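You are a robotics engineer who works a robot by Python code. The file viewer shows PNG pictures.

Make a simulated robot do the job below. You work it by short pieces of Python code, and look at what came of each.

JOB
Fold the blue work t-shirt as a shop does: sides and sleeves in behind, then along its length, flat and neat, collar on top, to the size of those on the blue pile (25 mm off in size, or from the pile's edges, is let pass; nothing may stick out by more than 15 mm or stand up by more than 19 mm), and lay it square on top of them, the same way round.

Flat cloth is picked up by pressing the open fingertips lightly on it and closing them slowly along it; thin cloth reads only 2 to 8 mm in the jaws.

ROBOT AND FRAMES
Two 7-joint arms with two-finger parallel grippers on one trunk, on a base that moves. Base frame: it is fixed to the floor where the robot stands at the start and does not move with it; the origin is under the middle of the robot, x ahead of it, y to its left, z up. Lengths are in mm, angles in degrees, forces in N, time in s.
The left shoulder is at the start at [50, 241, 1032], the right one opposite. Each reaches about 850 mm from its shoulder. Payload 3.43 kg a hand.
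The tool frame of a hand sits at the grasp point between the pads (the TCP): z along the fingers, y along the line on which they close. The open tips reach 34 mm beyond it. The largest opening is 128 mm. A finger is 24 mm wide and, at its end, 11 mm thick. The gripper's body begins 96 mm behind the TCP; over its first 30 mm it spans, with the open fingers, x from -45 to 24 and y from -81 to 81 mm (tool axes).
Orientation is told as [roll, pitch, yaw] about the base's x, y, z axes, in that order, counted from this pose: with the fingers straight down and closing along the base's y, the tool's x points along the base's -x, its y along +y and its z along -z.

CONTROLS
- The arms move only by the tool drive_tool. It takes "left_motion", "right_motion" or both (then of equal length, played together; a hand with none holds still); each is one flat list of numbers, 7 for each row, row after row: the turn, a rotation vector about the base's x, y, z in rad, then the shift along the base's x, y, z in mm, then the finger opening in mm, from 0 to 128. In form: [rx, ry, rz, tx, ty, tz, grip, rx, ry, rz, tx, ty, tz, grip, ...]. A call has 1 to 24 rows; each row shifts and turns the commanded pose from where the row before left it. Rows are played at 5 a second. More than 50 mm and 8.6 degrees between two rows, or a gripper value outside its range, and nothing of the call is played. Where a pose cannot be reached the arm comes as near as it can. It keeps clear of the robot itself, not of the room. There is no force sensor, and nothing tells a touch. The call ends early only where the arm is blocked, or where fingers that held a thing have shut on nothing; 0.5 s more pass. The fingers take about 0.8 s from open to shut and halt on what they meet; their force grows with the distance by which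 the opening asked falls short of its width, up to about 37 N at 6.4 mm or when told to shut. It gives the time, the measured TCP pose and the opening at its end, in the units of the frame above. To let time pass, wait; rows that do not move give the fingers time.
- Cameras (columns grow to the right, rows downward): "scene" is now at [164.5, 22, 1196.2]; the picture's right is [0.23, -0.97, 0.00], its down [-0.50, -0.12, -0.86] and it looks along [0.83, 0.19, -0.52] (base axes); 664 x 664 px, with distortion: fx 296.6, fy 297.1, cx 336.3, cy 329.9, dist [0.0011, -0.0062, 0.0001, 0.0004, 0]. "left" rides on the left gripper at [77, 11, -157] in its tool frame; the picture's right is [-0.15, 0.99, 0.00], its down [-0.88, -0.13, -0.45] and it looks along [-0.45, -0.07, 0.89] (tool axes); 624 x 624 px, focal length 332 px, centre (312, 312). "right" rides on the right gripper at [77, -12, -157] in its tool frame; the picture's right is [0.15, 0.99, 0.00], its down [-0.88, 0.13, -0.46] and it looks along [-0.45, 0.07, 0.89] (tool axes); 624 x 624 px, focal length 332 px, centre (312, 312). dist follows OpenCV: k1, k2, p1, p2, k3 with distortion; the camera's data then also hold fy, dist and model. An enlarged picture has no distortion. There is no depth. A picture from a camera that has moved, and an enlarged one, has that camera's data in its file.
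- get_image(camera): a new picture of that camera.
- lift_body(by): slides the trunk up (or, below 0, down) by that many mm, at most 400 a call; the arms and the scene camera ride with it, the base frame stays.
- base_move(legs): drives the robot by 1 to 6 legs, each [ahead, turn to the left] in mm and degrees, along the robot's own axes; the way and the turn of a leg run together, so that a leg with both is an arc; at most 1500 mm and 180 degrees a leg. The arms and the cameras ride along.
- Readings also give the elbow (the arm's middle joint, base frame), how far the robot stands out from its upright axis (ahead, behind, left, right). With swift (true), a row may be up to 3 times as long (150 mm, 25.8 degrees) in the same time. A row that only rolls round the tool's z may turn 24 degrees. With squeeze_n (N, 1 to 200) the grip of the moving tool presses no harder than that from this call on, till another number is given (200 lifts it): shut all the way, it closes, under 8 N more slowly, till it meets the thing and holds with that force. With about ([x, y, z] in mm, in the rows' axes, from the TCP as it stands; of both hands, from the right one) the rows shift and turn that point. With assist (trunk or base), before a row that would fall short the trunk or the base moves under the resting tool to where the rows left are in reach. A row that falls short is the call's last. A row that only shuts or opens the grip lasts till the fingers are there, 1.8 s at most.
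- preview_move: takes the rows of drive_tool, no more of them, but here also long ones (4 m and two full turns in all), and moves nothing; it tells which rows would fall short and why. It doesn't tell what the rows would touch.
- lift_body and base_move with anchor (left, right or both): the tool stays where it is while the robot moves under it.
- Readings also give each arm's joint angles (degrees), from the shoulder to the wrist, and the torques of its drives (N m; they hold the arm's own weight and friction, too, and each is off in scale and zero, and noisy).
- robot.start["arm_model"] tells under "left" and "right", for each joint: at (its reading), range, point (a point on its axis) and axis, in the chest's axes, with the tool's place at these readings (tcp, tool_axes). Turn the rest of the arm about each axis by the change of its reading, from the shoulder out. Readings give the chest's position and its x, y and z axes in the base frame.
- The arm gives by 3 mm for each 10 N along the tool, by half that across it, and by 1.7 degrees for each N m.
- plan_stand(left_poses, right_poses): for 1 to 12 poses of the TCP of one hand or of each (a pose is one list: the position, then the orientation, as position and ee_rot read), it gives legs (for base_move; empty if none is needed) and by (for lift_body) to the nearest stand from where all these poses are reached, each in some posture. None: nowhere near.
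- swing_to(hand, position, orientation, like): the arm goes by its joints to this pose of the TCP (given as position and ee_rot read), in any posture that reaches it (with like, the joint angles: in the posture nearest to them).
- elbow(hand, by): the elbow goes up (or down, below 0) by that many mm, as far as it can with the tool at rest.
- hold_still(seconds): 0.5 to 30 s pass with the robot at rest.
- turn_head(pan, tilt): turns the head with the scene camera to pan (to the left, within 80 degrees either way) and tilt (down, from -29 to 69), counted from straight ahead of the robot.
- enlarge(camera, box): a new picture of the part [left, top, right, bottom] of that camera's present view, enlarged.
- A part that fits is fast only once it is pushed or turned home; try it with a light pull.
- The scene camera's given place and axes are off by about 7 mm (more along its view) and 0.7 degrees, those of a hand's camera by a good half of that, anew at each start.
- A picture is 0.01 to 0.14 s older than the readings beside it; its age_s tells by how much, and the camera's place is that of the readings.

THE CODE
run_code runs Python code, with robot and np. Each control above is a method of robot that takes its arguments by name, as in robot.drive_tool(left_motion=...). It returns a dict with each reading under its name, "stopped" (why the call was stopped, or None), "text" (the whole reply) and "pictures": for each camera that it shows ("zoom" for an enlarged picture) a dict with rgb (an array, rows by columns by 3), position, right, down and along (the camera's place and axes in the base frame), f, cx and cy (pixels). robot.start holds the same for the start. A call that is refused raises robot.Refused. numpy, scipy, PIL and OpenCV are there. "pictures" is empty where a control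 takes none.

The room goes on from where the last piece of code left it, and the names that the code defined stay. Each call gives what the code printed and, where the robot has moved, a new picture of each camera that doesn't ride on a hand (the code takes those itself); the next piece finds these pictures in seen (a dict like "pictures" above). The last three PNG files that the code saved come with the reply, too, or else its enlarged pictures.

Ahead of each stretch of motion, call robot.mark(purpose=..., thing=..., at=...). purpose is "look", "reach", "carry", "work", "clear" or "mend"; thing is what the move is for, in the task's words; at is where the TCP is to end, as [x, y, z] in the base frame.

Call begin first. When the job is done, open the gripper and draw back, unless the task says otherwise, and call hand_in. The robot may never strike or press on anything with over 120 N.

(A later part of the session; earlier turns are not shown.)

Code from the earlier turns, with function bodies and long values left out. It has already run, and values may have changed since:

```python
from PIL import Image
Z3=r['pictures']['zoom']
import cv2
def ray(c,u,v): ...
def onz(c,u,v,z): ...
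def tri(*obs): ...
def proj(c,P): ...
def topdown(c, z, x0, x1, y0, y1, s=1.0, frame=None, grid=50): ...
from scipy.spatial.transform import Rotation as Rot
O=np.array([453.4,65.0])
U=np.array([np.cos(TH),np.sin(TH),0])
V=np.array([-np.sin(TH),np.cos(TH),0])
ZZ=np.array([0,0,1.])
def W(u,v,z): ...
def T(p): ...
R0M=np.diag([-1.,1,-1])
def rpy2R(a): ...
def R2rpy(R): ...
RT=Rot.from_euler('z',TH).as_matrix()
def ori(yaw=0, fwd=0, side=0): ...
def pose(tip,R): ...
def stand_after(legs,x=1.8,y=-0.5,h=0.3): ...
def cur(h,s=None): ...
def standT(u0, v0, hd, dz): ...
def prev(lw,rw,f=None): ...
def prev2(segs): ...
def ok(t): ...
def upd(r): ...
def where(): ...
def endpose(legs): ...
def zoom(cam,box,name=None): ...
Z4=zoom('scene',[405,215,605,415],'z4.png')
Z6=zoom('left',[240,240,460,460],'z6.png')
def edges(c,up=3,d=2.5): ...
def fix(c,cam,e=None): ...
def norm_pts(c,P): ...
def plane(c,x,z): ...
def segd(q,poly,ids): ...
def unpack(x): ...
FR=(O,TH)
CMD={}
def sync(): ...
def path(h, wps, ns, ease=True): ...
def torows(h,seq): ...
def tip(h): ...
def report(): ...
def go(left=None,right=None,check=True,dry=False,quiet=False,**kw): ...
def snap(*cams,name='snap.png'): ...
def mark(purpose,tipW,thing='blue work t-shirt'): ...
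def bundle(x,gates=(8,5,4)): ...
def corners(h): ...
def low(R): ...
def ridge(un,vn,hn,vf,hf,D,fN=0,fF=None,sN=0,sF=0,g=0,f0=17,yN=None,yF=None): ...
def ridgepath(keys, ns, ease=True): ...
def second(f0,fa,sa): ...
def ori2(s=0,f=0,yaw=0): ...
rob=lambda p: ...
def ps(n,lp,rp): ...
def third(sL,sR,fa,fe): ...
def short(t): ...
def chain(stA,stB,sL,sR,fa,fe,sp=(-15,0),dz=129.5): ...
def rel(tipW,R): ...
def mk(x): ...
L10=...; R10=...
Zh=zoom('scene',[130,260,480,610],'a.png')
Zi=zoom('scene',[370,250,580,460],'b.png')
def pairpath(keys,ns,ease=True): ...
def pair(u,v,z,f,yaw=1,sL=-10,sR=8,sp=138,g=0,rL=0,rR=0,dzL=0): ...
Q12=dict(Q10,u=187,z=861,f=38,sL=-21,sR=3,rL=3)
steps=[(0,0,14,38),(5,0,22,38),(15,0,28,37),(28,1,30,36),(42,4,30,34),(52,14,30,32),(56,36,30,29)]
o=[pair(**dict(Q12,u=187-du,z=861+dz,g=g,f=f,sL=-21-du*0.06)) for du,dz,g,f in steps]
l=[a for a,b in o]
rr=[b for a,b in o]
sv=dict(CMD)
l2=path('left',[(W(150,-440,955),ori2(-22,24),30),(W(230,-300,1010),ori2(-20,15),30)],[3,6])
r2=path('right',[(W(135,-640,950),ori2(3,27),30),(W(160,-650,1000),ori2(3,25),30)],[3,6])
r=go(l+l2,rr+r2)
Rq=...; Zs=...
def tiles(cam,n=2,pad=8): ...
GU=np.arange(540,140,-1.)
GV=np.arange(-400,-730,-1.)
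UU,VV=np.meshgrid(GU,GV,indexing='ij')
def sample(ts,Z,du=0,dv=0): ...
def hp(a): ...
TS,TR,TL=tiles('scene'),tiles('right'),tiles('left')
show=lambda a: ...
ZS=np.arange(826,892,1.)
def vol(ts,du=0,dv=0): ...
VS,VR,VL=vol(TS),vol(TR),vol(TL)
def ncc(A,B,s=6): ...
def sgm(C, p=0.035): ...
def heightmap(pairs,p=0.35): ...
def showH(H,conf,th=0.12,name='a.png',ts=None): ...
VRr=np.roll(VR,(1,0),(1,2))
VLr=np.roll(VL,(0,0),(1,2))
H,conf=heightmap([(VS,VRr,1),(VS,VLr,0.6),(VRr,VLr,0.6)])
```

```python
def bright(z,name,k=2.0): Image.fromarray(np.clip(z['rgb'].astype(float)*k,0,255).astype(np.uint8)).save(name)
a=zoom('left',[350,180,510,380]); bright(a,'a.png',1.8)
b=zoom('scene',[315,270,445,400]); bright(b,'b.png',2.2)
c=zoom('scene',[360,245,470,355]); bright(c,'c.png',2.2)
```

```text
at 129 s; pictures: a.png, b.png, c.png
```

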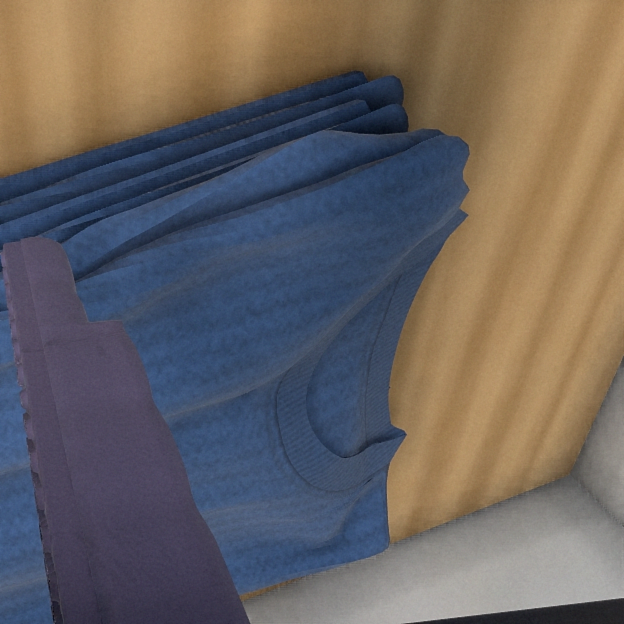

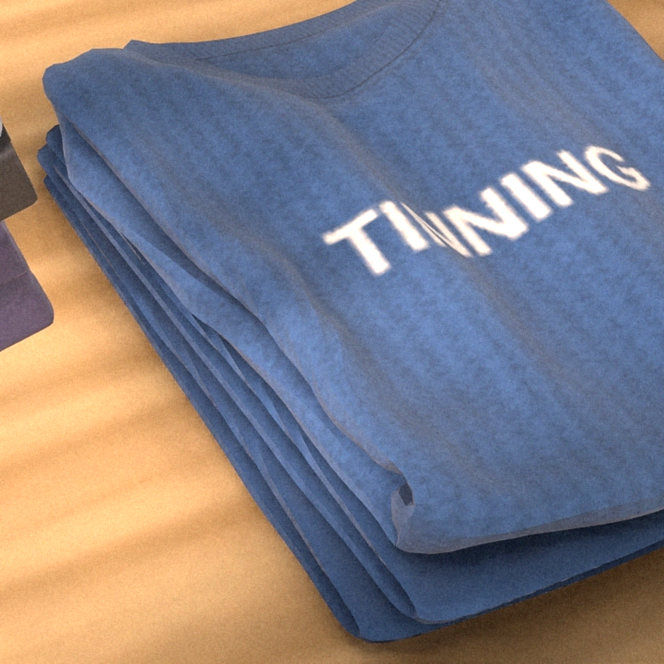

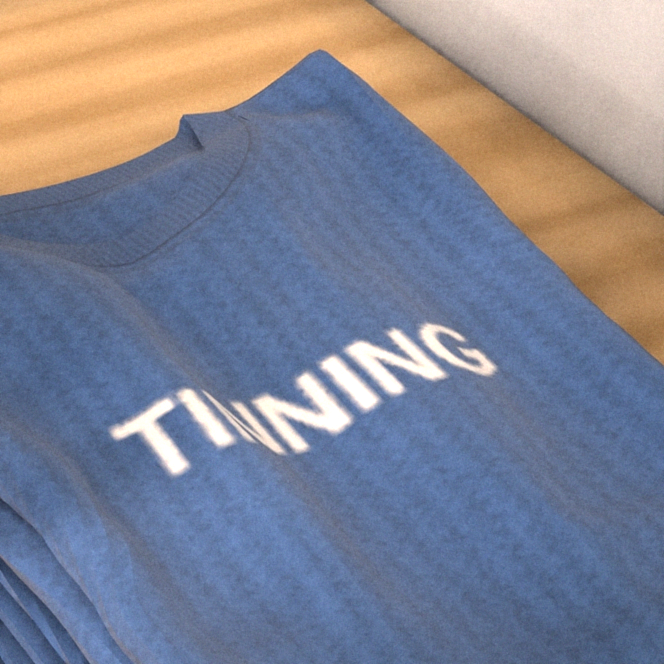

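```python
zs=fix(Zs,'scene'); rq=fix(Rq,'right')
for n,(a,b,z) in dict(nearL=(275,470,852),nearL2=(300,477,850),nearmid=(460,440,850),nearR=(646,344,856),bulge=(146,322,848),bulge2=(190,372,846),left_far=(58,205,850),farL=(45,165,866)).items(): print(n,T(onz(zs,a,b,z)).round())
for n,(a,b,z) in dict(nearR=(248,274,856),rightmid=(330,278,860),right2=(420,285,865),farR=(474,281,880),nearmid=(252,150,852)).items(): print('R',n,T(onz(rq,a,b,z)).round())
# the pile's own top, from the print seen in three earlier pictures
def smooth(ts,z):
    a=sample(ts,z); return cv2.GaussianBlur(a,(0,0),2.5)-cv2.GaussianBlur(a,(0,0),12)
A3=[fix(Z4,'scene')];A4=[fix(Zi,'scene')];A5=[fix(Z6,'left')];A6=[fix(Z3,'scene')]
for nm,m in (('left',(UU>280)&(UU<350)&(VV<-480)&(VV>-545)),('mid',(UU>280)&(UU<350)&(VV<-540)&(VV>-600))):
    for B in (A5,A4):
        sc=[np.corrcoef(smooth(A6,z)[m],smooth(B,z)[m])[0,1] for z in range(815,845)]; print(nm,815+int(np.argmax(sc)),round(max(sc),2))
# the strip as it lay on the table
sv=(UU,VV,ZS); UU,VV=np.meshgrid(np.arange(700,0,-1.),np.arange(10,-310,-1.),indexing='ij'); ZS=np.arange(798,836,1.)
a,b,c=vol([fix(Zh,'scene')]),vol([fix(L10,'left')]),vol([fix(R10,'right')])
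Hs,cs=heightmap([(a,b,1),(a,c,1),(b,c,1)])
print('v   ',list(range(-25,-280,-20)))
for u in range(640,40,-50): print(u,[int(Hs[700-u,10-v]-801) if cs[700-u,10-v]>0.12 else -1 for v in range(-25,-280,-20)])
UU,VV,ZS=sv
```

```text
nearL [ 186. -438.  852.]
nearL2 [ 177. -449.  850.]
nearmid [ 159. -548.  850.]
nearR [ 164. -701.  856.]
bulge [ 322. -431.  848.]
bulge2 [ 274. -436.  846.]
left_far [ 453. -429.  850.]
farL [ 481. -432.  866.]
R nearR [ 161. -698.  856.]
R rightmid [ 259. -702.  860.]
R right2 [ 400. -713.  865.]
R farR [ 485. -703.  880.]
R nearmid [ 158. -581.  852.]
left 833 0.98
left 833 0.99
mid 829 0.17
mid 828 0.44
v    [-25, -45, -65, -85, -105, -125, -145, -165, -185, -205, -225, -245, -265]
640 [-1, -1, -1, -1, -1, -1, -3, -3, -1, 2, 4, 10, 11]
590 [3, 2, 3, 4, 7, 9, 7, 7, 6, 5, 5, 9, 14]
540 [15, 9, 8, 8, 8, 13, 26, 26, 27, 10, 25, 11, 14]
490 [18, 12, 10, 10, 8, 14, 11, 8, 12, 12, 8, 10, 13]
440 [17, 11, 6, 10, 11, 9, 9, 8, 16, 16, 19, 19, 5]
390 [11, 7, 4, 5, 9, 7, 6, 9, 14, 19, 4, 8, 12]
340 [8, 4, 4, 5, 10, 5, 3, 2, 7, 5, 5, 7, 11]
290 [9, 4, 5, 5, 11, 9, 1, 1, 8, 6, 3, 6, 9]
240 [10, 4, 4, 6, 11, 11, 10, 19, 22, 17, 5, 5, 8]
190 [11, 5, 3, 5, 13, 21, 1, 3, 28, 27, 28, 25, 8]
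140 [11, 5, 4, 7, 13, 7, 0, 2, 10, 19, 20, 22, 9]
90 [12, 4, 5, 9, 6, 1, 0, 2, 24, 22, 5, 20, 20]
at 129 s; pictures: none, as the robot has not moved
```

```python
def ori3(az,f,spin):
    # fingers tipped by f toward the azimuth az (table frame); spin about the fingers as yaw was
    return RT@Rot.from_euler('z',az,degrees=True).as_matrix()@Rot.from_euler('y',-f,degrees=True).as_matrix()@Rot.from_euler('z',spin,degrees=True).as_matrix()@R0M
for az,f,spin in ((-15,45,-170),(-15,50,-170),(-20,50,-170),(-20,55,-170),(-20,48,-90)):
    R=ori3(az,f,spin)
    print(az,f,spin,short(prev(None,[(W(320,-680,980),ori3(az/2,(25+f)/2,(spin-90)/2)),(W(470,-697,905),R),(W(470,-697,850),R),(W(485,-700,850),R)])))
```

```text
-15 45 -170 right: row 2, 3, 4 (row 2: the arm is stretched; short by 8.0 mm and 2.0 de
-15 50 -170 right: row 3, 4 (row 3: the arm is stretched; short by 8.0 mm and 0.0 degre
-20 50 -170 right: row 4 (row 4: the arm is stretched; short by 16.0 mm and 0.0 degrees
-20 55 -170 right: row 4 (row 4: the arm is stretched; short by 5.0 mm and 0.0 degrees;
-20 48 -90 right: row 3, 4 (row 3: the arm is stretched; short by 17.0 mm and 0.0 degr
at 129 s; pictures: scene
```

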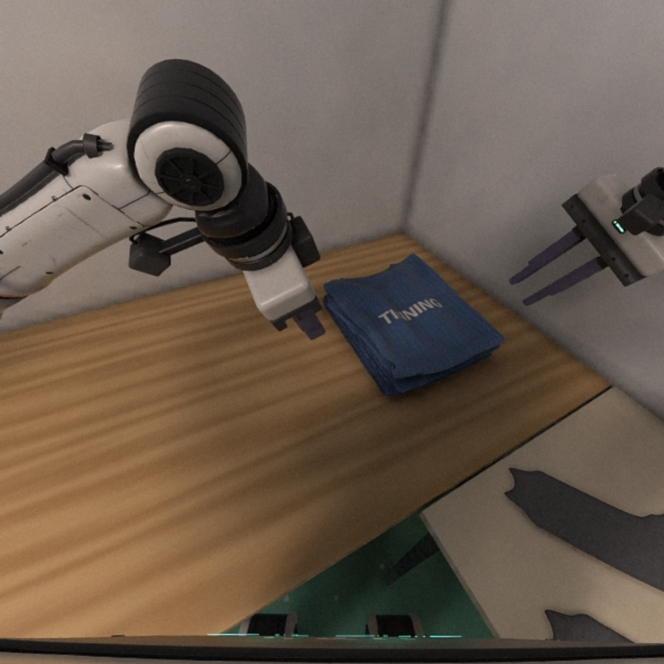

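```python
mark('reach',W(474,-696,900))
r=upd(robot.base_move(legs=[[0,13]])); print(where()); sync(); report()
Rp=ori3(-18,42,-172)
rr=path('right',[(W(400,-670,965),ori3(-8,36,-145),0),(W(474,-696,905),Rp,0)],[8,6])
r=go(None,rr)
if r:
    a=zoom('right',[150,120,470,440]); bright(a,'a.png',1.8); Ra=a
    b=zoom('scene',[400,220,600,420]); bright(b,'b.png',2)
```

```text
(np.float64(-194.49540583205112), np.float64(-122.12054335870657), np.float64(-13.5))
left tip [ 257.8 -200.8 1010.3] err [0. 0. 0.] rot err 0.0 grip 29.5 
    q [82.6, 26.0, -63.0, 116.2, 72.3, -100.9, 16.3] tq [13.06, -0.4, 5.32, -0.59, -0.43, 0.09, -0.01] elbow [ 215.  145. 1130.]
right tip [ 266.5 -558.1  999.9] err [0. 0. 0.] rot err 0.0 grip 29.5 
    q [119.0, 63.8, -112.2, 97.0, -76.2, 67.3, -86.4] tq [13.44, -2.39, 8.5, -1.96, 0.14, -0.49, 0.08] elbow [-134. -668. 1226.]
Traceback (most recent call last):
  File "code69", line 6, in <module>
    r=go(None,rr)
  File "code16", line 32, in go
    m={h+'_motion':torows(h,s) for h,s in seqs.items()}
                   ~~~~~~^^^^^
  File "code16", line 21, in torows
    assert np.linalg.norm(q-p)<=50 and np.degrees(np.linalg.norm(rv))<=8.6,(h,len(rows)//7,np.linalg.norm(q-p),np.degrees(np.linalg.norm(rv)))
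           ^^^^^^^^^^^^^^^^^^^^^^^^^^^^^^^^^^^^^^^^^^^^^^^^^^^^^^^^^^^^^^^
AssertionError: ('right', 1, np.float64(26.735541577310123), np.float64(11.71798473911335))
at 130 s; pictures: scene
```

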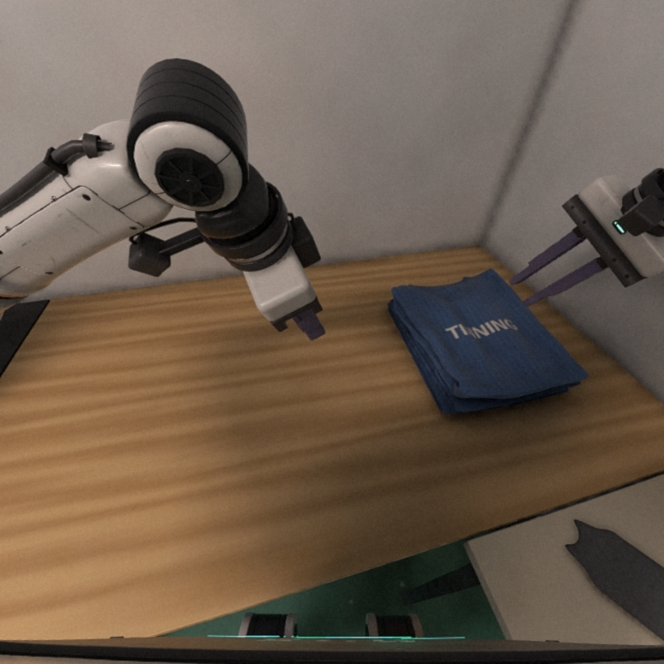

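```python
TS2,TR2=tiles('scene'),tiles('right')
rr=path('right',[(W(400,-670,965),ori3(-8,36,-145),0),(W(474,-696,905),Rp,0)],[12,6])
r=go(None,rr)
if r:
    a=zoom('right',[150,100,470,420]); bright(a,'a.png',1.8); Ra=a
    b=zoom('scene',[400,220,600,420]); bright(b,'b.png',2); Sa=b
```

```text
left tip [ 257.9 -200.2 1010.3] err [0.2 0.6 0. ] rot err 0.0 grip 29.5 
    q [82.5, 26.0, -63.0, 116.2, 72.2, -100.8, 16.3] tq [12.3, 0.48, 5.85, -0.28, -0.38, 0.2, -0.04] elbow [ 215.  145. 1131.]
right tip [ 474.3 -696.1  905. ] err [ 0.3 -0.1 -0. ] rot err 0.1 grip 0.0 
    q [94.7, 35.5, -115.9, 47.2, -85.9, 35.5, 13.9] tq [19.97, -0.43, 5.97, -2.9, -0.07, -0.5, 0.12] elbow [  12. -595. 1172.]
at 134 s; pictures: scene, a.png, b.png
```

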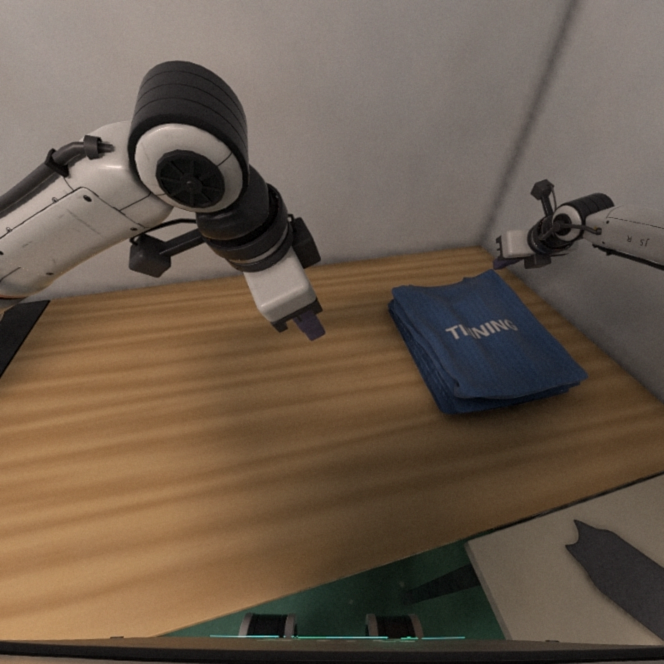

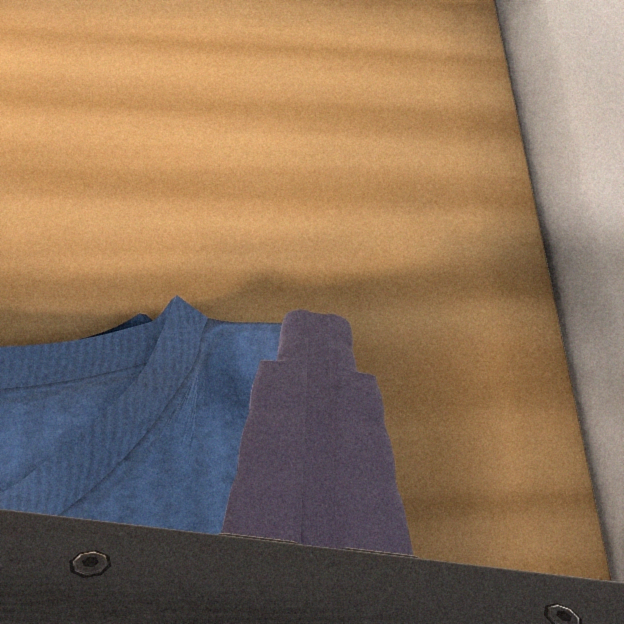

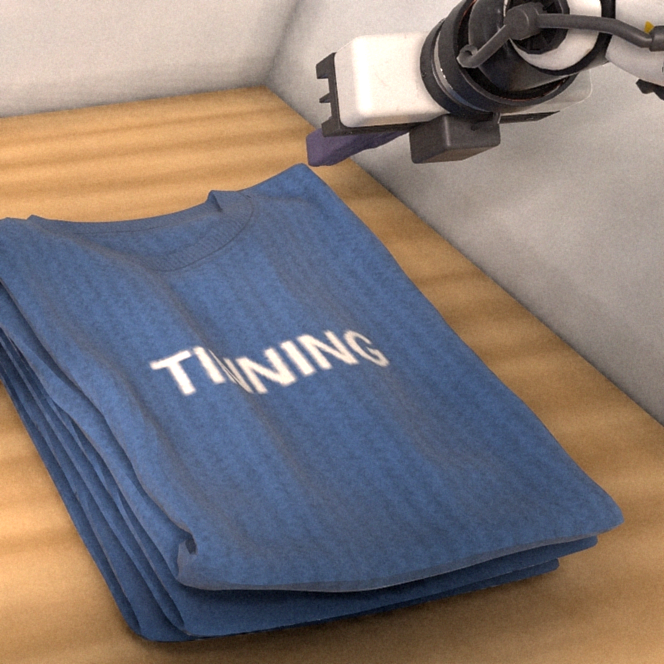

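```python
mark('work',W(480,-697,850))
r=go(None,path('right',[(W(480,-697,850),Rp,0)],[6]))
b=zoom('scene',[440,230,550,340]); bright(b,'a.png',2)
r=go(None,path('right',[(W(462,-705,915),Rp,0)],[5]))
b=zoom('scene',[400,220,600,420]); bright(b,'b.png',2); Sb=b
a=zoom('right',[150,100,470,420]); bright(a,'c.png',1.8); Rb_=a
```

```text
left tip [ 257.3 -199.8 1010.6] err [-0.5  1.   0.3] rot err 0.0 grip 29.5 
    q [82.5, 26.0, -63.1, 116.2, 72.1, -100.8, 16.3] tq [12.09, 0.26, 5.86, -0.12, -0.4, 0.15, -0.01] elbow [ 215.  145. 1131.]
right tip [ 480.1 -696.8  854.3] err [0.1 0.2 4.3] rot err 0.4 grip 0.0 
    q [87.2, 32.0, -113.8, 39.7, -84.1, 31.0, 10.1] tq [15.84, -0.06, 3.89, -2.52, 0.11, -0.1, 0.11] elbow [  25. -581. 1138.]
left tip [ 258.  -200.1 1010.2] err [ 0.2  0.6 -0.1] rot err 0.1 grip 29.5 
    q [82.7, 26.0, -62.9, 116.1, 72.3, -101.0, 16.3] tq [12.36, -0.17, 5.8, -0.18, -0.38, 0.18, -0.06] elbow [ 215.  145. 1130.]
right tip [ 462.2 -705.   915.3] err [0.2 0.  0.3] rot err 0.1 grip 0.0 
    q [97.8, 38.3, -118.7, 51.1, -84.9, 35.4, 14.2] tq [19.29, -0.71, 6.43, -3.61, -0.02, -0.51, 0.07] elbow [  -0. -605. 1183.]
at 137 s; pictures: scene, a.png, b.png, c.png
```

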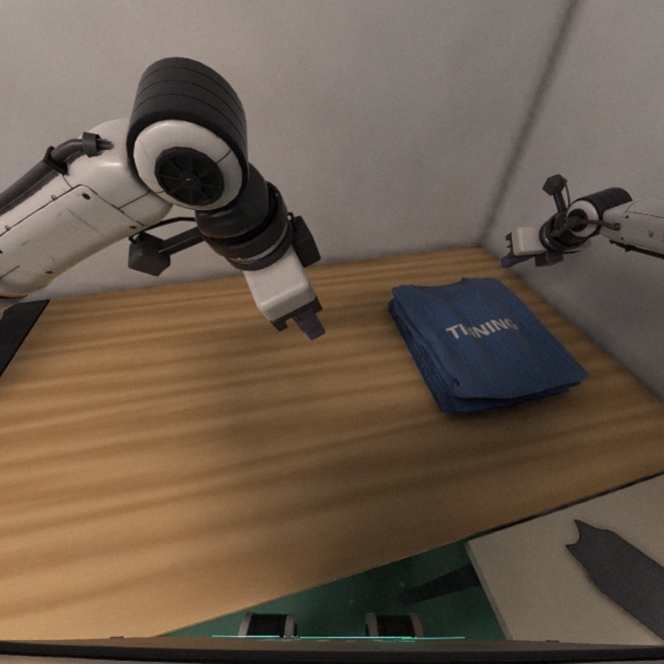

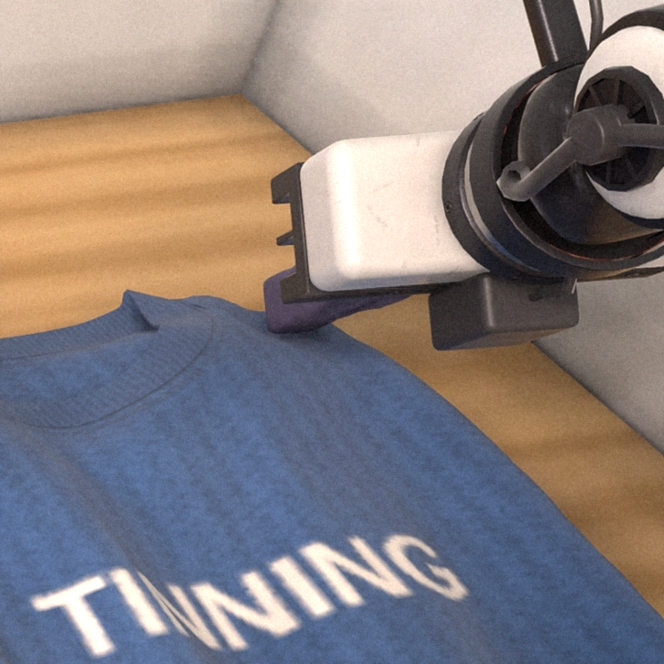

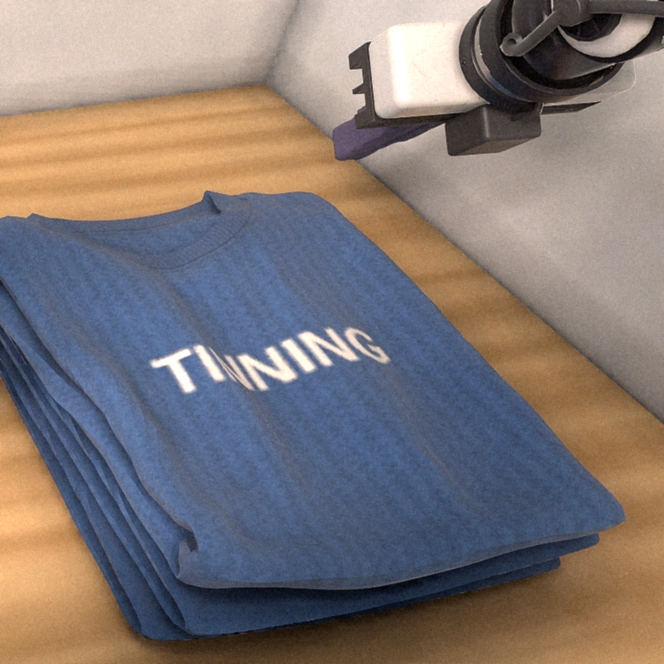

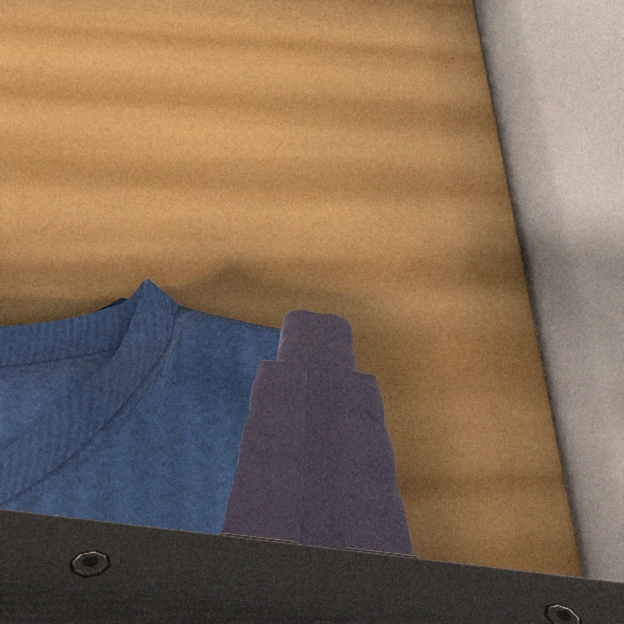

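```python
Rp2=ori3(0,32,-180); lo=12*np.sin(np.radians(32))
def at(u,v,zlow,g=82,R=None): return (W(u+10,v,zlow+lo),Rp2 if R is None else R,g)
mark('work',W(430,-570,858))
rr=path('right',[at(425,-575,895),at(420,-570,850)],[8,4])
r=go(None,rr,quiet=True); print('pat1',T(tip('right')),(T(tip('right'))-T(CMD['right'][0]))[2])
for u in (370,315):
    u0=T(CMD['right'][0])[0]-10
    rr=[at(u0,-568,864),at(u0-6,-568,880),at((u0+u)/2,-567,888),at(u+6,-567,882),at(u,-567,866),at(u,-567,855),at(u,-567,850)]
    r=go(None,rr,quiet=True); print('pat',T(tip('right')),(T(tip('right'))-T(CMD['right'][0]))[2])
mark('clear',W(300,-600,1000))
rr=path('right',[at(315,-567,890),(W(370,-600,1010),ori3(-8,35,-178),82)],[3,6])
r=go(None,rr)
b=zoom('scene',[380,220,600,440]); bright(b,'b.png',2); Sc=b
Lq,Rq=snap('left','right',name='x.png')
```

```text
pat1 [ 429.9  -569.58  856.73] 0.37057646100811326
pat [ 380.07 -566.49  857.56] 1.2021102714986682
pat [ 324.79 -567.06  857.86] 1.5024604454208657
left tip [ 258.  -200.1 1010.3] err [0.2 0.7 0. ] rot err 0.0 grip 29.5 
    q [82.6, 26.0, -63.0, 116.2, 72.3, -100.9, 16.3] tq [12.38, 0.27, 6.07, -0.25, -0.35, 0.22, -0.08] elbow [ 215.  145. 1130.]
right tip [ 369.5 -599.2 1009.9] err [-0.5  0.8 -0.1] rot err 0.0 grip 80.6 
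    q [116.5, 52.2, -115.7, 86.2, -90.6, 55.5, 28.0] tq [16.8, -1.6, 7.72, -2.48, -0.34, -0.54, 0.13] elbow [ -77. -644. 1241.]
at 146 s; pictures: scene, b.png, x.png
```

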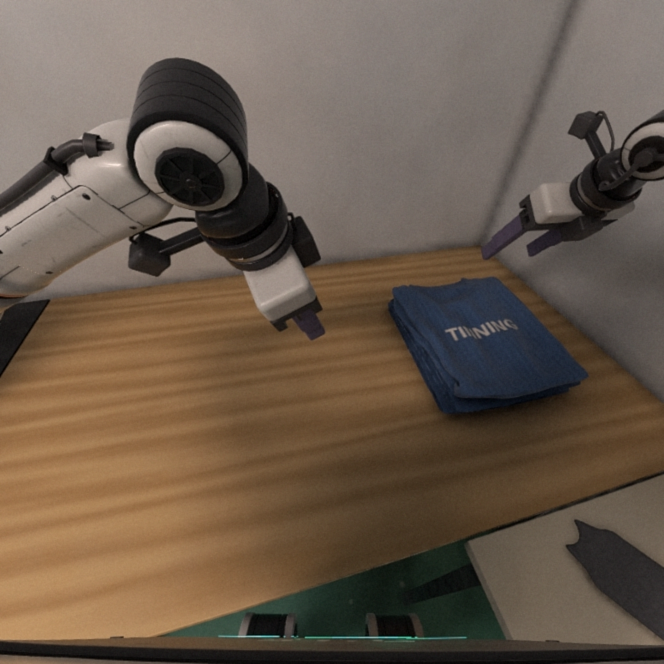

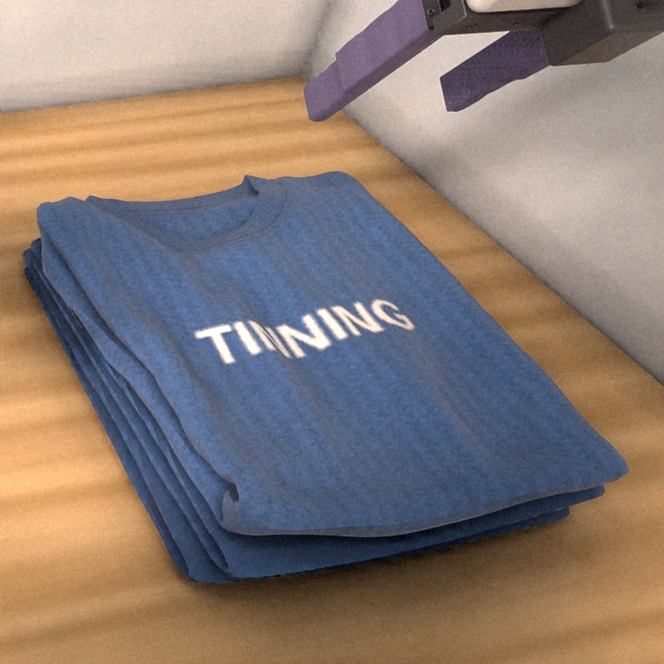

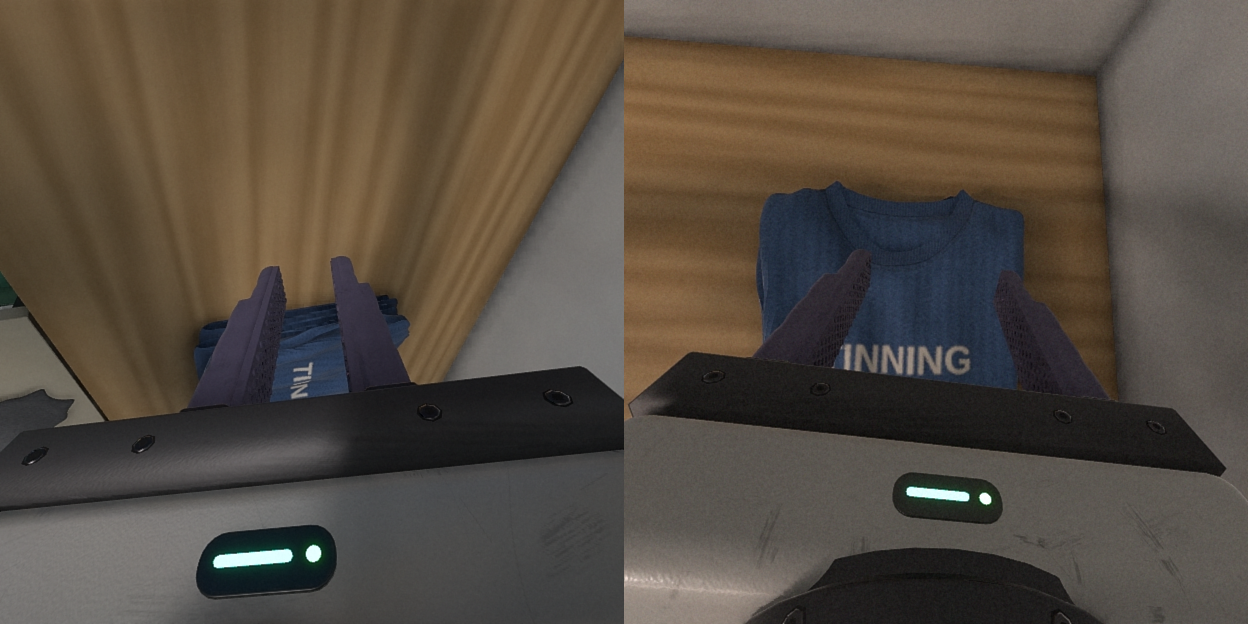

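```python
TS3,TR3=tiles('scene'),tiles('right')
VS,VR=vol(TS3),vol(TR3)
def bestoff(A,B,sl):
    sc={(i,j):ncc(A,np.roll(B,(i,j),(1,2))).max(0)[sl].mean() for i in range(-3,4) for j in range(-3,4)}
    M=np.array([[sc[i,j] for j in range(-3,4)] for i in range(-3,4)]); print(M)
    good=[k for k in sc if sc[k]>M.max()-0.015]; return min(good,key=lambda k:k[0]**2+k[1]**2)
off=bestoff(VS,VR,(slice(60,200),slice(130,250))); print(off)
H,conf=heightmap([(VS,np.roll(VR,off,(1,2)),1.5)],p=0.45); showH(H,conf,th=0.2)
a=Image.open('a.png'); top=robot.get_image(camera='right')['pictures']['right']
zt=zoom('right',[110,130,430,450]); td=topdown(dict(fix(zt,'right'),rgb=np.clip(zt['rgb']*1.8,0,255).astype(np.uint8)),855,140,540,-740,-400,2.2,FR)
Image.fromarray(td).save('b.png')
```

```text
[[0.41 0.41 0.4  0.4  0.39 0.4  0.4 ]
 [0.41 0.41 0.4  0.4  0.4  0.41 0.41]
 [0.41 0.4  0.4  0.41 0.41 0.42 0.44]
 [0.41 0.4  0.41 0.41 0.42 0.45 0.49]
 [0.41 0.41 0.42 0.43 0.46 0.5  0.5 ]
 [0.42 0.42 0.44 0.48 0.51 0.5  0.46]
 [0.43 0.45 0.49 0.51 0.49 0.45 0.42]]
(1, 2)
pct 5,25,50,75,95,99,max [840. 853. 860. 863. 871. 882. 891.]
at 146 s; pictures: a.png, b.png
```

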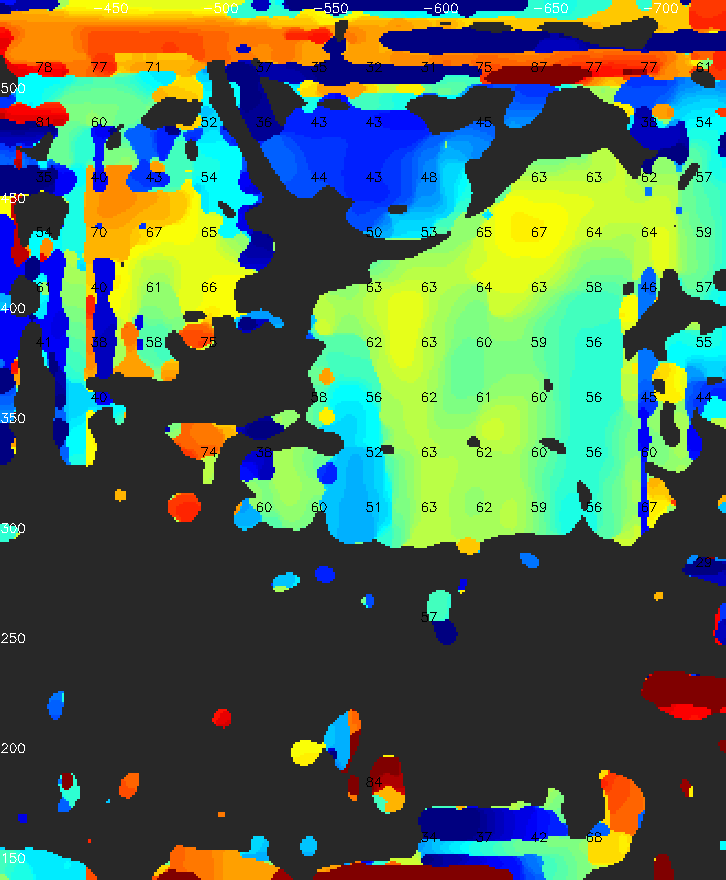

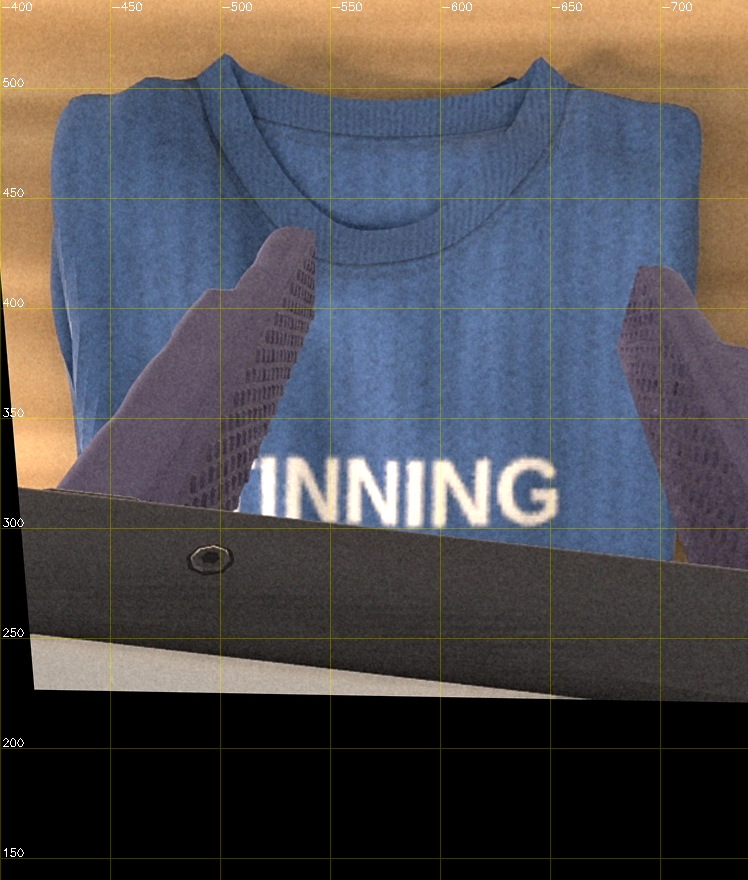

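```python
mark('clear',W(110,-570,1010))
r=go(None,path('right',[(W(110,-570,1010),ori3(-3,36,-178),20)],[10]))
if r:
    TS4,TR4=tiles('scene'),tiles('right',3)
    VS,VR=vol(TS4),vol(TR4)
    off=bestoff(VS,VR,(slice(80,330),slice(70,270))); print(off)
    H,conf=heightmap([(VS,np.roll(VR,off,(1,2)),1.5)],p=0.45); showH(H,conf,th=0.2)
    zt=zoom('right',[130,0,490,360]); td=topdown(dict(fix(zt,'right'),rgb=np.clip(zt['rgb']*1.8,0,255).astype(np.uint8)),855,140,540,-740,-400,2.2,FR)
    Image.fromarray(td).save('b.png')
```

```text
left tip [ 258.1 -200.2 1010.7] err [0.4 0.6 0.4] rot err 0.0 grip 29.5 
    q [82.6, 26.0, -63.0, 116.2, 72.2, -100.9, 16.3] tq [11.82, 0.03, 5.5, 0.29, -0.45, 0.3, -0.02] elbow [ 215.  145. 1131.]
right tip [ 109.8 -570.  1010.5] err [-0.2  0.   0.5] rot err 0.2 grip 19.6 
    q [136.0, 103.7, -113.0, 138.3, -96.1, 79.8, 24.6] tq [4.3, -3.83, 6.25, -1.28, -0.34, -0.56, 0.12] elbow [-308. -662. 1114.]
[[0.46 0.46 0.46 0.46 0.46 0.46 0.46]
 [0.46 0.46 0.46 0.46 0.46 0.46 0.46]
 [0.47 0.47 0.47 0.48 0.48 0.48 0.48]
 [0.49 0.49 0.5  0.5  0.5  0.5  0.51]
 [0.53 0.54 0.54 0.55 0.55 0.56 0.56]
 [0.58 0.58 0.58 0.58 0.58 0.58 0.57]
 [0.56 0.56 0.56 0.55 0.54 0.54 0.53]]
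(2, 0)
pct 5,25,50,75,95,99,max [845. 857. 861. 865. 872. 879. 888.]
at 149 s; pictures: scene, a.png, b.png
```

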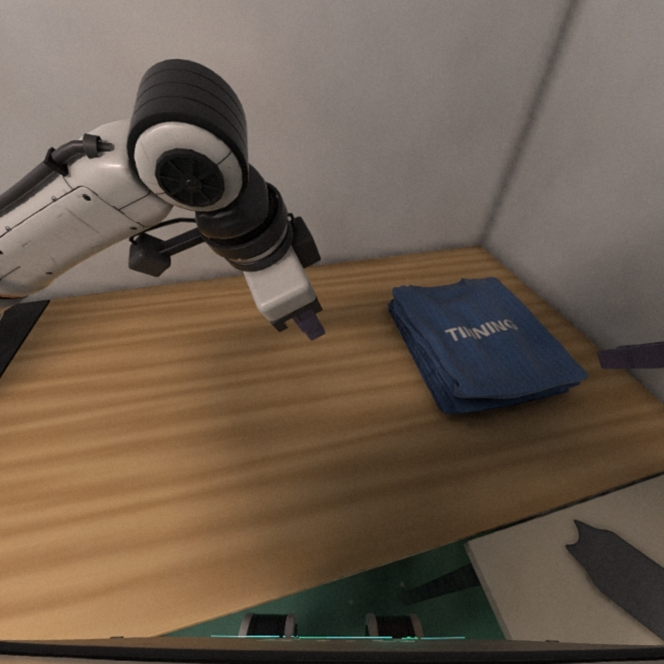

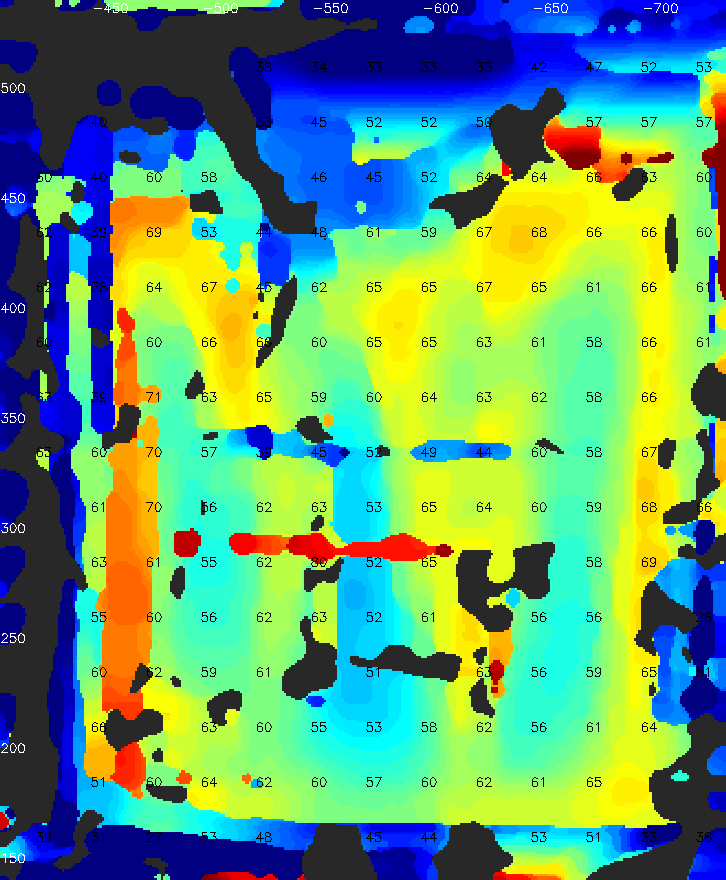

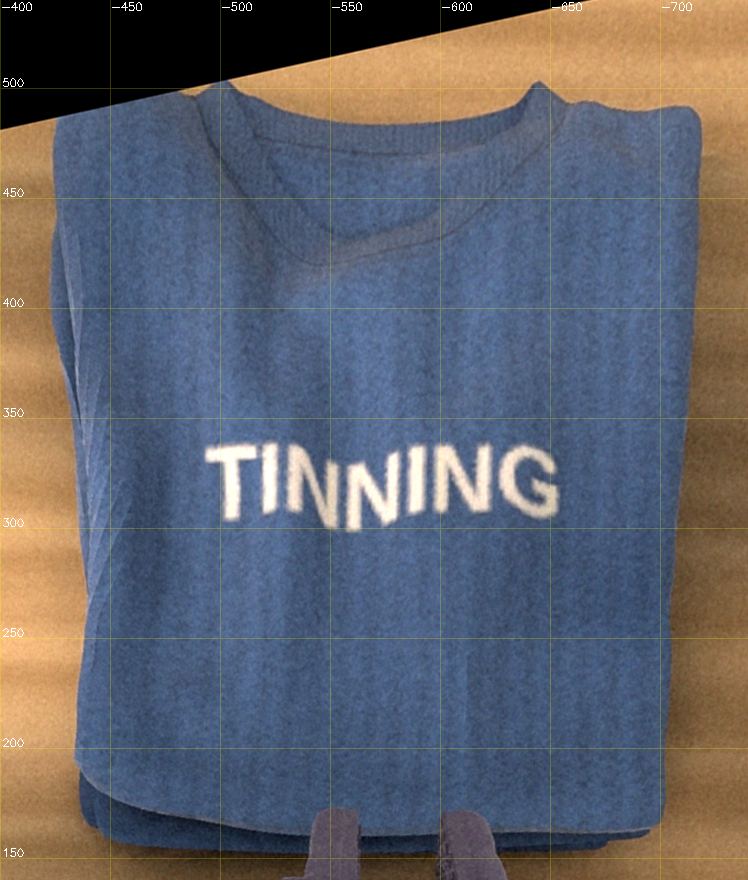

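```python
RLp=ori2(-36,0,0); loL=12*np.sin(np.radians(36))
def atL(u,v,zlow,g): return (W(u,v-10,zlow+loL),RLp,g)
seq1=path('left',[atL(240,-440,900,56),atL(237,-457,880,56),atL(237,-457,849,56)],[9,2,4])
sv=dict(CMD); CMD['left']=seq1[-1]
seq2=[atL(237,-457,866,56),atL(245,-457,886,62),atL(285,-457,895,72),atL(330,-456,897,82),atL(372,-455,895,86),atL(390,-454,884,86),atL(392,-455,868,86),atL(392,-457,856,86),atL(392,-459,849,86)]
CMD.update(sv)
go(seq1+seq2,None,dry=True)
mark('work',seq1[-1][0])
r=go(seq1,None)
if r:
    mark('work',seq2[-1][0]); r=go(seq2,None)
if r:
    l=path('left',[atL(392,-457,890,86),(W(330,-270,990),ori2(-25,5,0),86)],[3,7]); mark('clear',l[-1][0]); r=go(l,None)
    b=zoom('scene',[380,220,600,440]); bright(b,'c.png',2)
    TS4,TR4=tiles('scene'),tiles('right',3); VS,VR=vol(TS4),vol(TR4)
    H,conf=heightmap([(VS,np.roll(VR,off,(1,2)),1.5)],p=0.45); showH(H,conf,th=0.2)
    zt=zoom('right',[130,0,490,360]); td=topdown(dict(fix(zt,'right'),rgb=np.clip(zt['rgb']*1.8,0,255).astype(np.uint8)),855,140,540,-740,-400,2.2,FR)
    Image.fromarray(td).save('b.png')
```

```text
PREVIEW: left hand would fall short: row 20, 21, 22, 23, 24 (row 20: the arm would meet the robot's body; short by 14.0 mm and 0.0 degrees; no clear posture reaches the last pose from here; it does with the base 100.0 mm ahead and 0.0 to the left; it does with the tool turned by [-16.0, -22.0, 12.0] degrees about the base axes; with assist the robot looks for a place from which the rows are in reach)
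left tip [ 237.3 -466.5  858.2] err [0.3 0.5 2.2] rot err 0.3 grip 55.4 
    q [65.7, -5.3, -71.0, 68.7, 65.1, -63.6, -10.1] tq [12.45, -2.5, 3.78, 1.98, 0.12, 0.04, -0.09] elbow [ 173.  -16. 1038.]
right tip [ 109.5 -569.9 1010.4] err [-0.5  0.1  0.4] rot err 0.3 grip 19.6 
    q [135.9, 103.6, -112.9, 138.3, -96.0, 79.8, 24.7] tq [5.04, -4.77, 6.19, -1.6, -0.25, -0.51, 0.12] elbow [-308. -662. 1114.]
PREVIEW: left hand would fall short: row 5, 6, 7, 8, 9 (row 5: the arm would meet the robot's body; short by 14.0 mm and 0.0 degrees; no clear posture reaches the last pose from here; it does with the base 100.0 mm ahead and 0.0 to the left; it does with the tool turned by [-16.0, -22.0, 12.0] degrees about the base axes; with assist the robot looks for a place from which the rows are in reach)
at 153 s; pictures: scene
```

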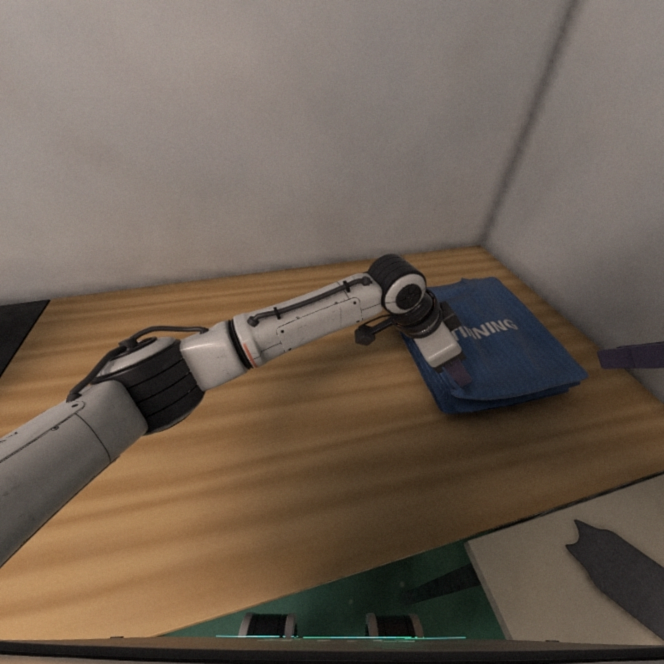

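```python
def atL2(u,v,zlow,g,s,yaw):
    return (W(u,v-12*np.cos(np.radians(s)),zlow+12*np.sin(np.radians(-s))),ori2(s,0,yaw),g)
done=None
for s,yaw in ((-46,4),(-50,4),(-54,4),(-54,8),(-58,8)):
    m=lambda k:(-36+(s+36)*k,yaw*k)
    seq2=[atL2(237,-457,866,56,*m(0)),atL2(245,-457,886,62,*m(.15)),atL2(285,-457,895,72,*m(.42)),atL2(330,-456,897,82,*m(.7)),atL2(372,-455,895,86,*m(.92)),atL2(388,-454,884,86,*m(1)),atL2(390,-454,868,86,*m(1)),atL2(390,-456,856,86,*m(1)),atL2(390,-458,850,86,*m(1))]
    t=robot.preview_move(left_motion=torows('left',seq2))['text']; print(s,yaw,short(t))
    if ok(t): done=(s,yaw); break
if done:
    mark('work',seq2[-1][0]); r=go(seq2,None)
    l=path('left',[atL2(390,-456,890,86,*done),(W(330,-270,990),ori2(-30,5,0),86)],[3,8]); mark('clear',l[-1][0]); r=go(l,None)
    b=zoom('scene',[380,220,600,440]); bright(b,'c.png',2)
    TS4,TR4=tiles('scene'),tiles('right',3); VS,VR=vol(TS4),vol(TR4)
    H,conf=heightmap([(VS,np.roll(VR,off,(1,2)),1.5)],p=0.45); showH(H,conf,th=0.2)
    zt=zoom('right',[130,0,490,360]); td=topdown(dict(fix(zt,'right'),rgb=np.clip(zt['rgb']*1.8,0,255).astype(np.uint8)),855,140,540,-740,-400,2.2,FR)
    Image.fromarray(td).save('b.png')
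```

```text
-46 4 OK
left tip [ 390.2 -465.3  859.1] err [0.2 1.1 0.4] rot err 0.1 grip 85.8 
    q [70.8, -14.9, -53.9, 23.7, 79.6, -54.2, -50.9] tq [15.67, -2.63, 1.89, 3.84, 0.48, 0.28, -0.01] elbow [ 162.  -63. 1072.]
right tip [ 109.6 -569.8 1010.4] err [-0.4  0.2  0.4] rot err 0.2 grip 19.6 
    q [135.9, 103.5, -112.9, 138.3, -96.0, 79.8, 24.7] tq [4.6, -4.01, 6.27, -1.65, -0.27, -0.5, 0.14] elbow [-307. -662. 1114.]
left tip [ 330.  -269.8  989.7] err [ 0.   0.2 -0.3] rot err 0.1 grip 85.8 
    q [76.3, 21.1, -58.2, 88.0, 78.9, -85.5, -17.1] tq [15.54, -0.02, 6.08, 1.51, 0.16, 0.37, -0.08] elbow [ 213.  121. 1098.]
right tip [ 109.7 -570.1 1010.1] err [-0.3 -0.1  0.1] rot err 0.3 grip 19.6 
    q [135.9, 103.6, -112.9, 138.2, -96.0, 79.8, 24.7] tq [4.86, -4.79, 6.43, -1.27, -0.32, -0.46, 0.16] elbow [-308. -662. 1114.]
pct 5,25,50,75,95,99,max [844. 856. 861. 865. 869. 879. 891.]
at 161 s; pictures: scene, c.png, a.png, b.png
```

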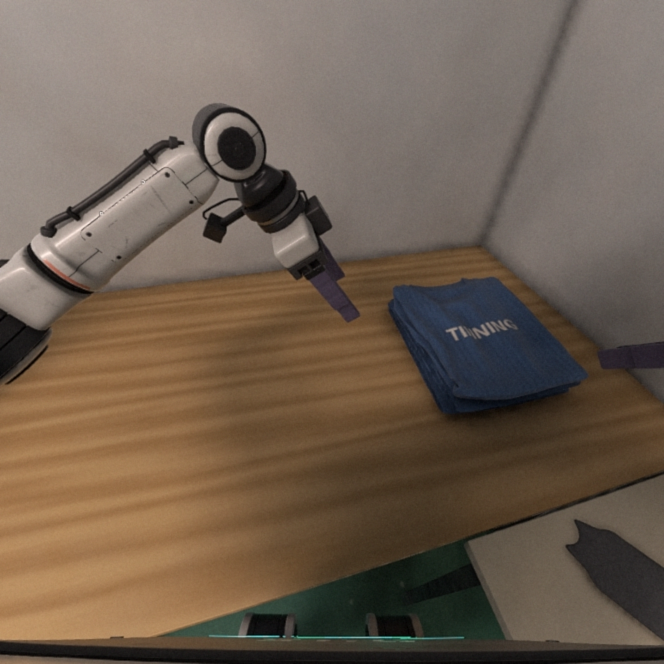

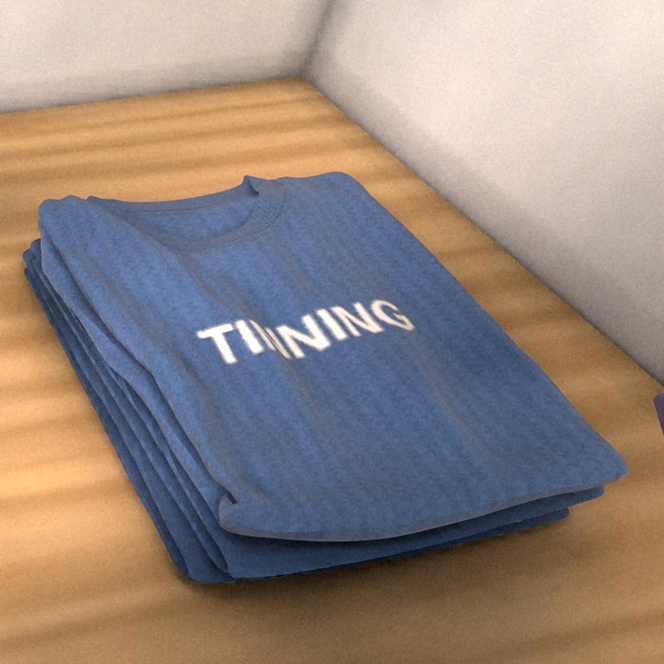

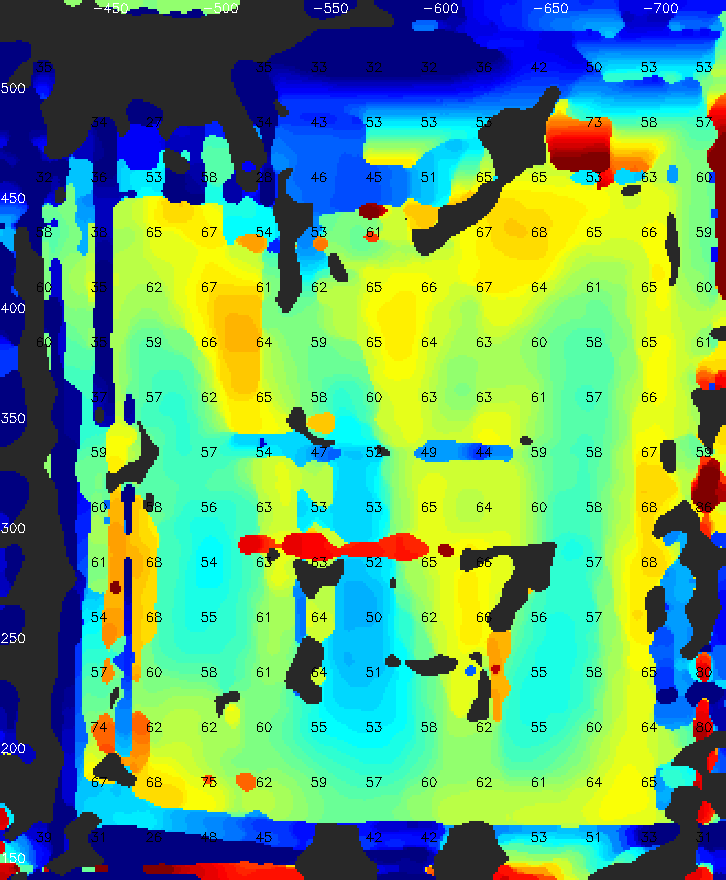

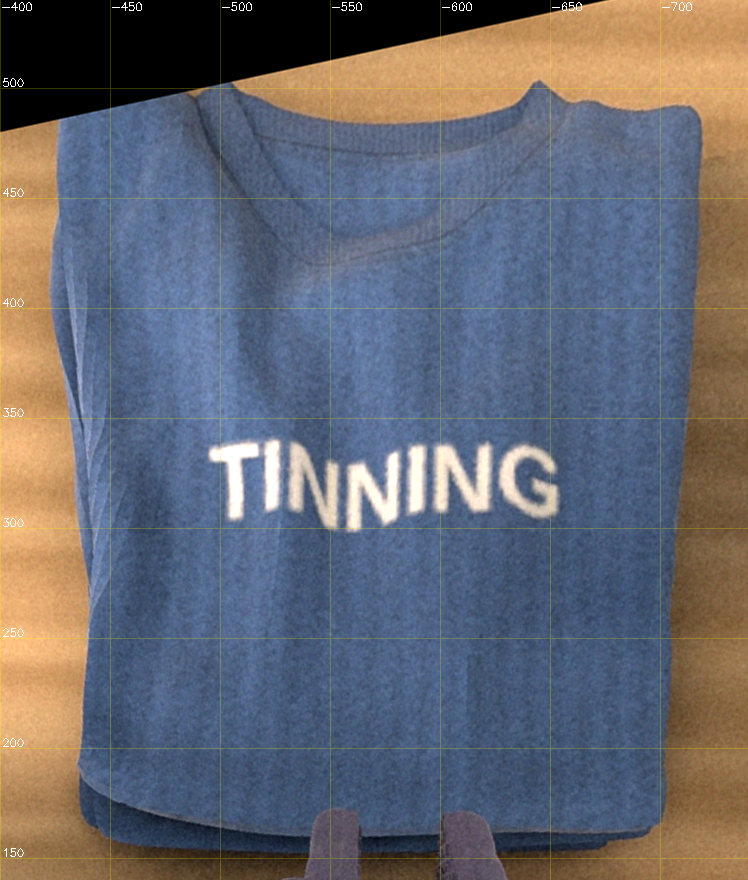

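```python
Rp3=ori3(-6,36,-178); lo3=12*np.sin(np.radians(36))
def atR(u,v,zlow): return (W(u+10,v,zlow+lo3),Rp3,0)
rr=path('right',[(W(400,-630,935),Rp3,0),atR(448,-652,885),atR(450,-654,848)],[9,3,5])
mark('work',rr[-1][0])
r=go(None,rr)
if r:
    b=zoom('scene',[430,220,560,350]); bright(b,'a.png',2)
```

```text
left tip [ 330.2 -269.   989.7] err [ 0.2  1.  -0.3] rot err 0.2 grip 85.8 
    q [77.0, 21.5, -59.3, 87.8, 79.8, -84.8, -17.1] tq [14.91, 0.03, 6.2, 1.34, 0.06, 0.47, -0.07] elbow [ 214.  123. 1102.]
right tip [ 459.7 -653.4  856.2] err [-0.3  0.6  1.1] rot err 0.3 grip 0.0 
    q [89.7, 35.5, -111.3, 46.5, -76.1, 38.3, -0.1] tq [19.04, 0.4, 5.16, -2.2, 0.0, -0.41, 0.14] elbow [  13. -595. 1149.]
at 165 s; pictures: scene, a.png
```

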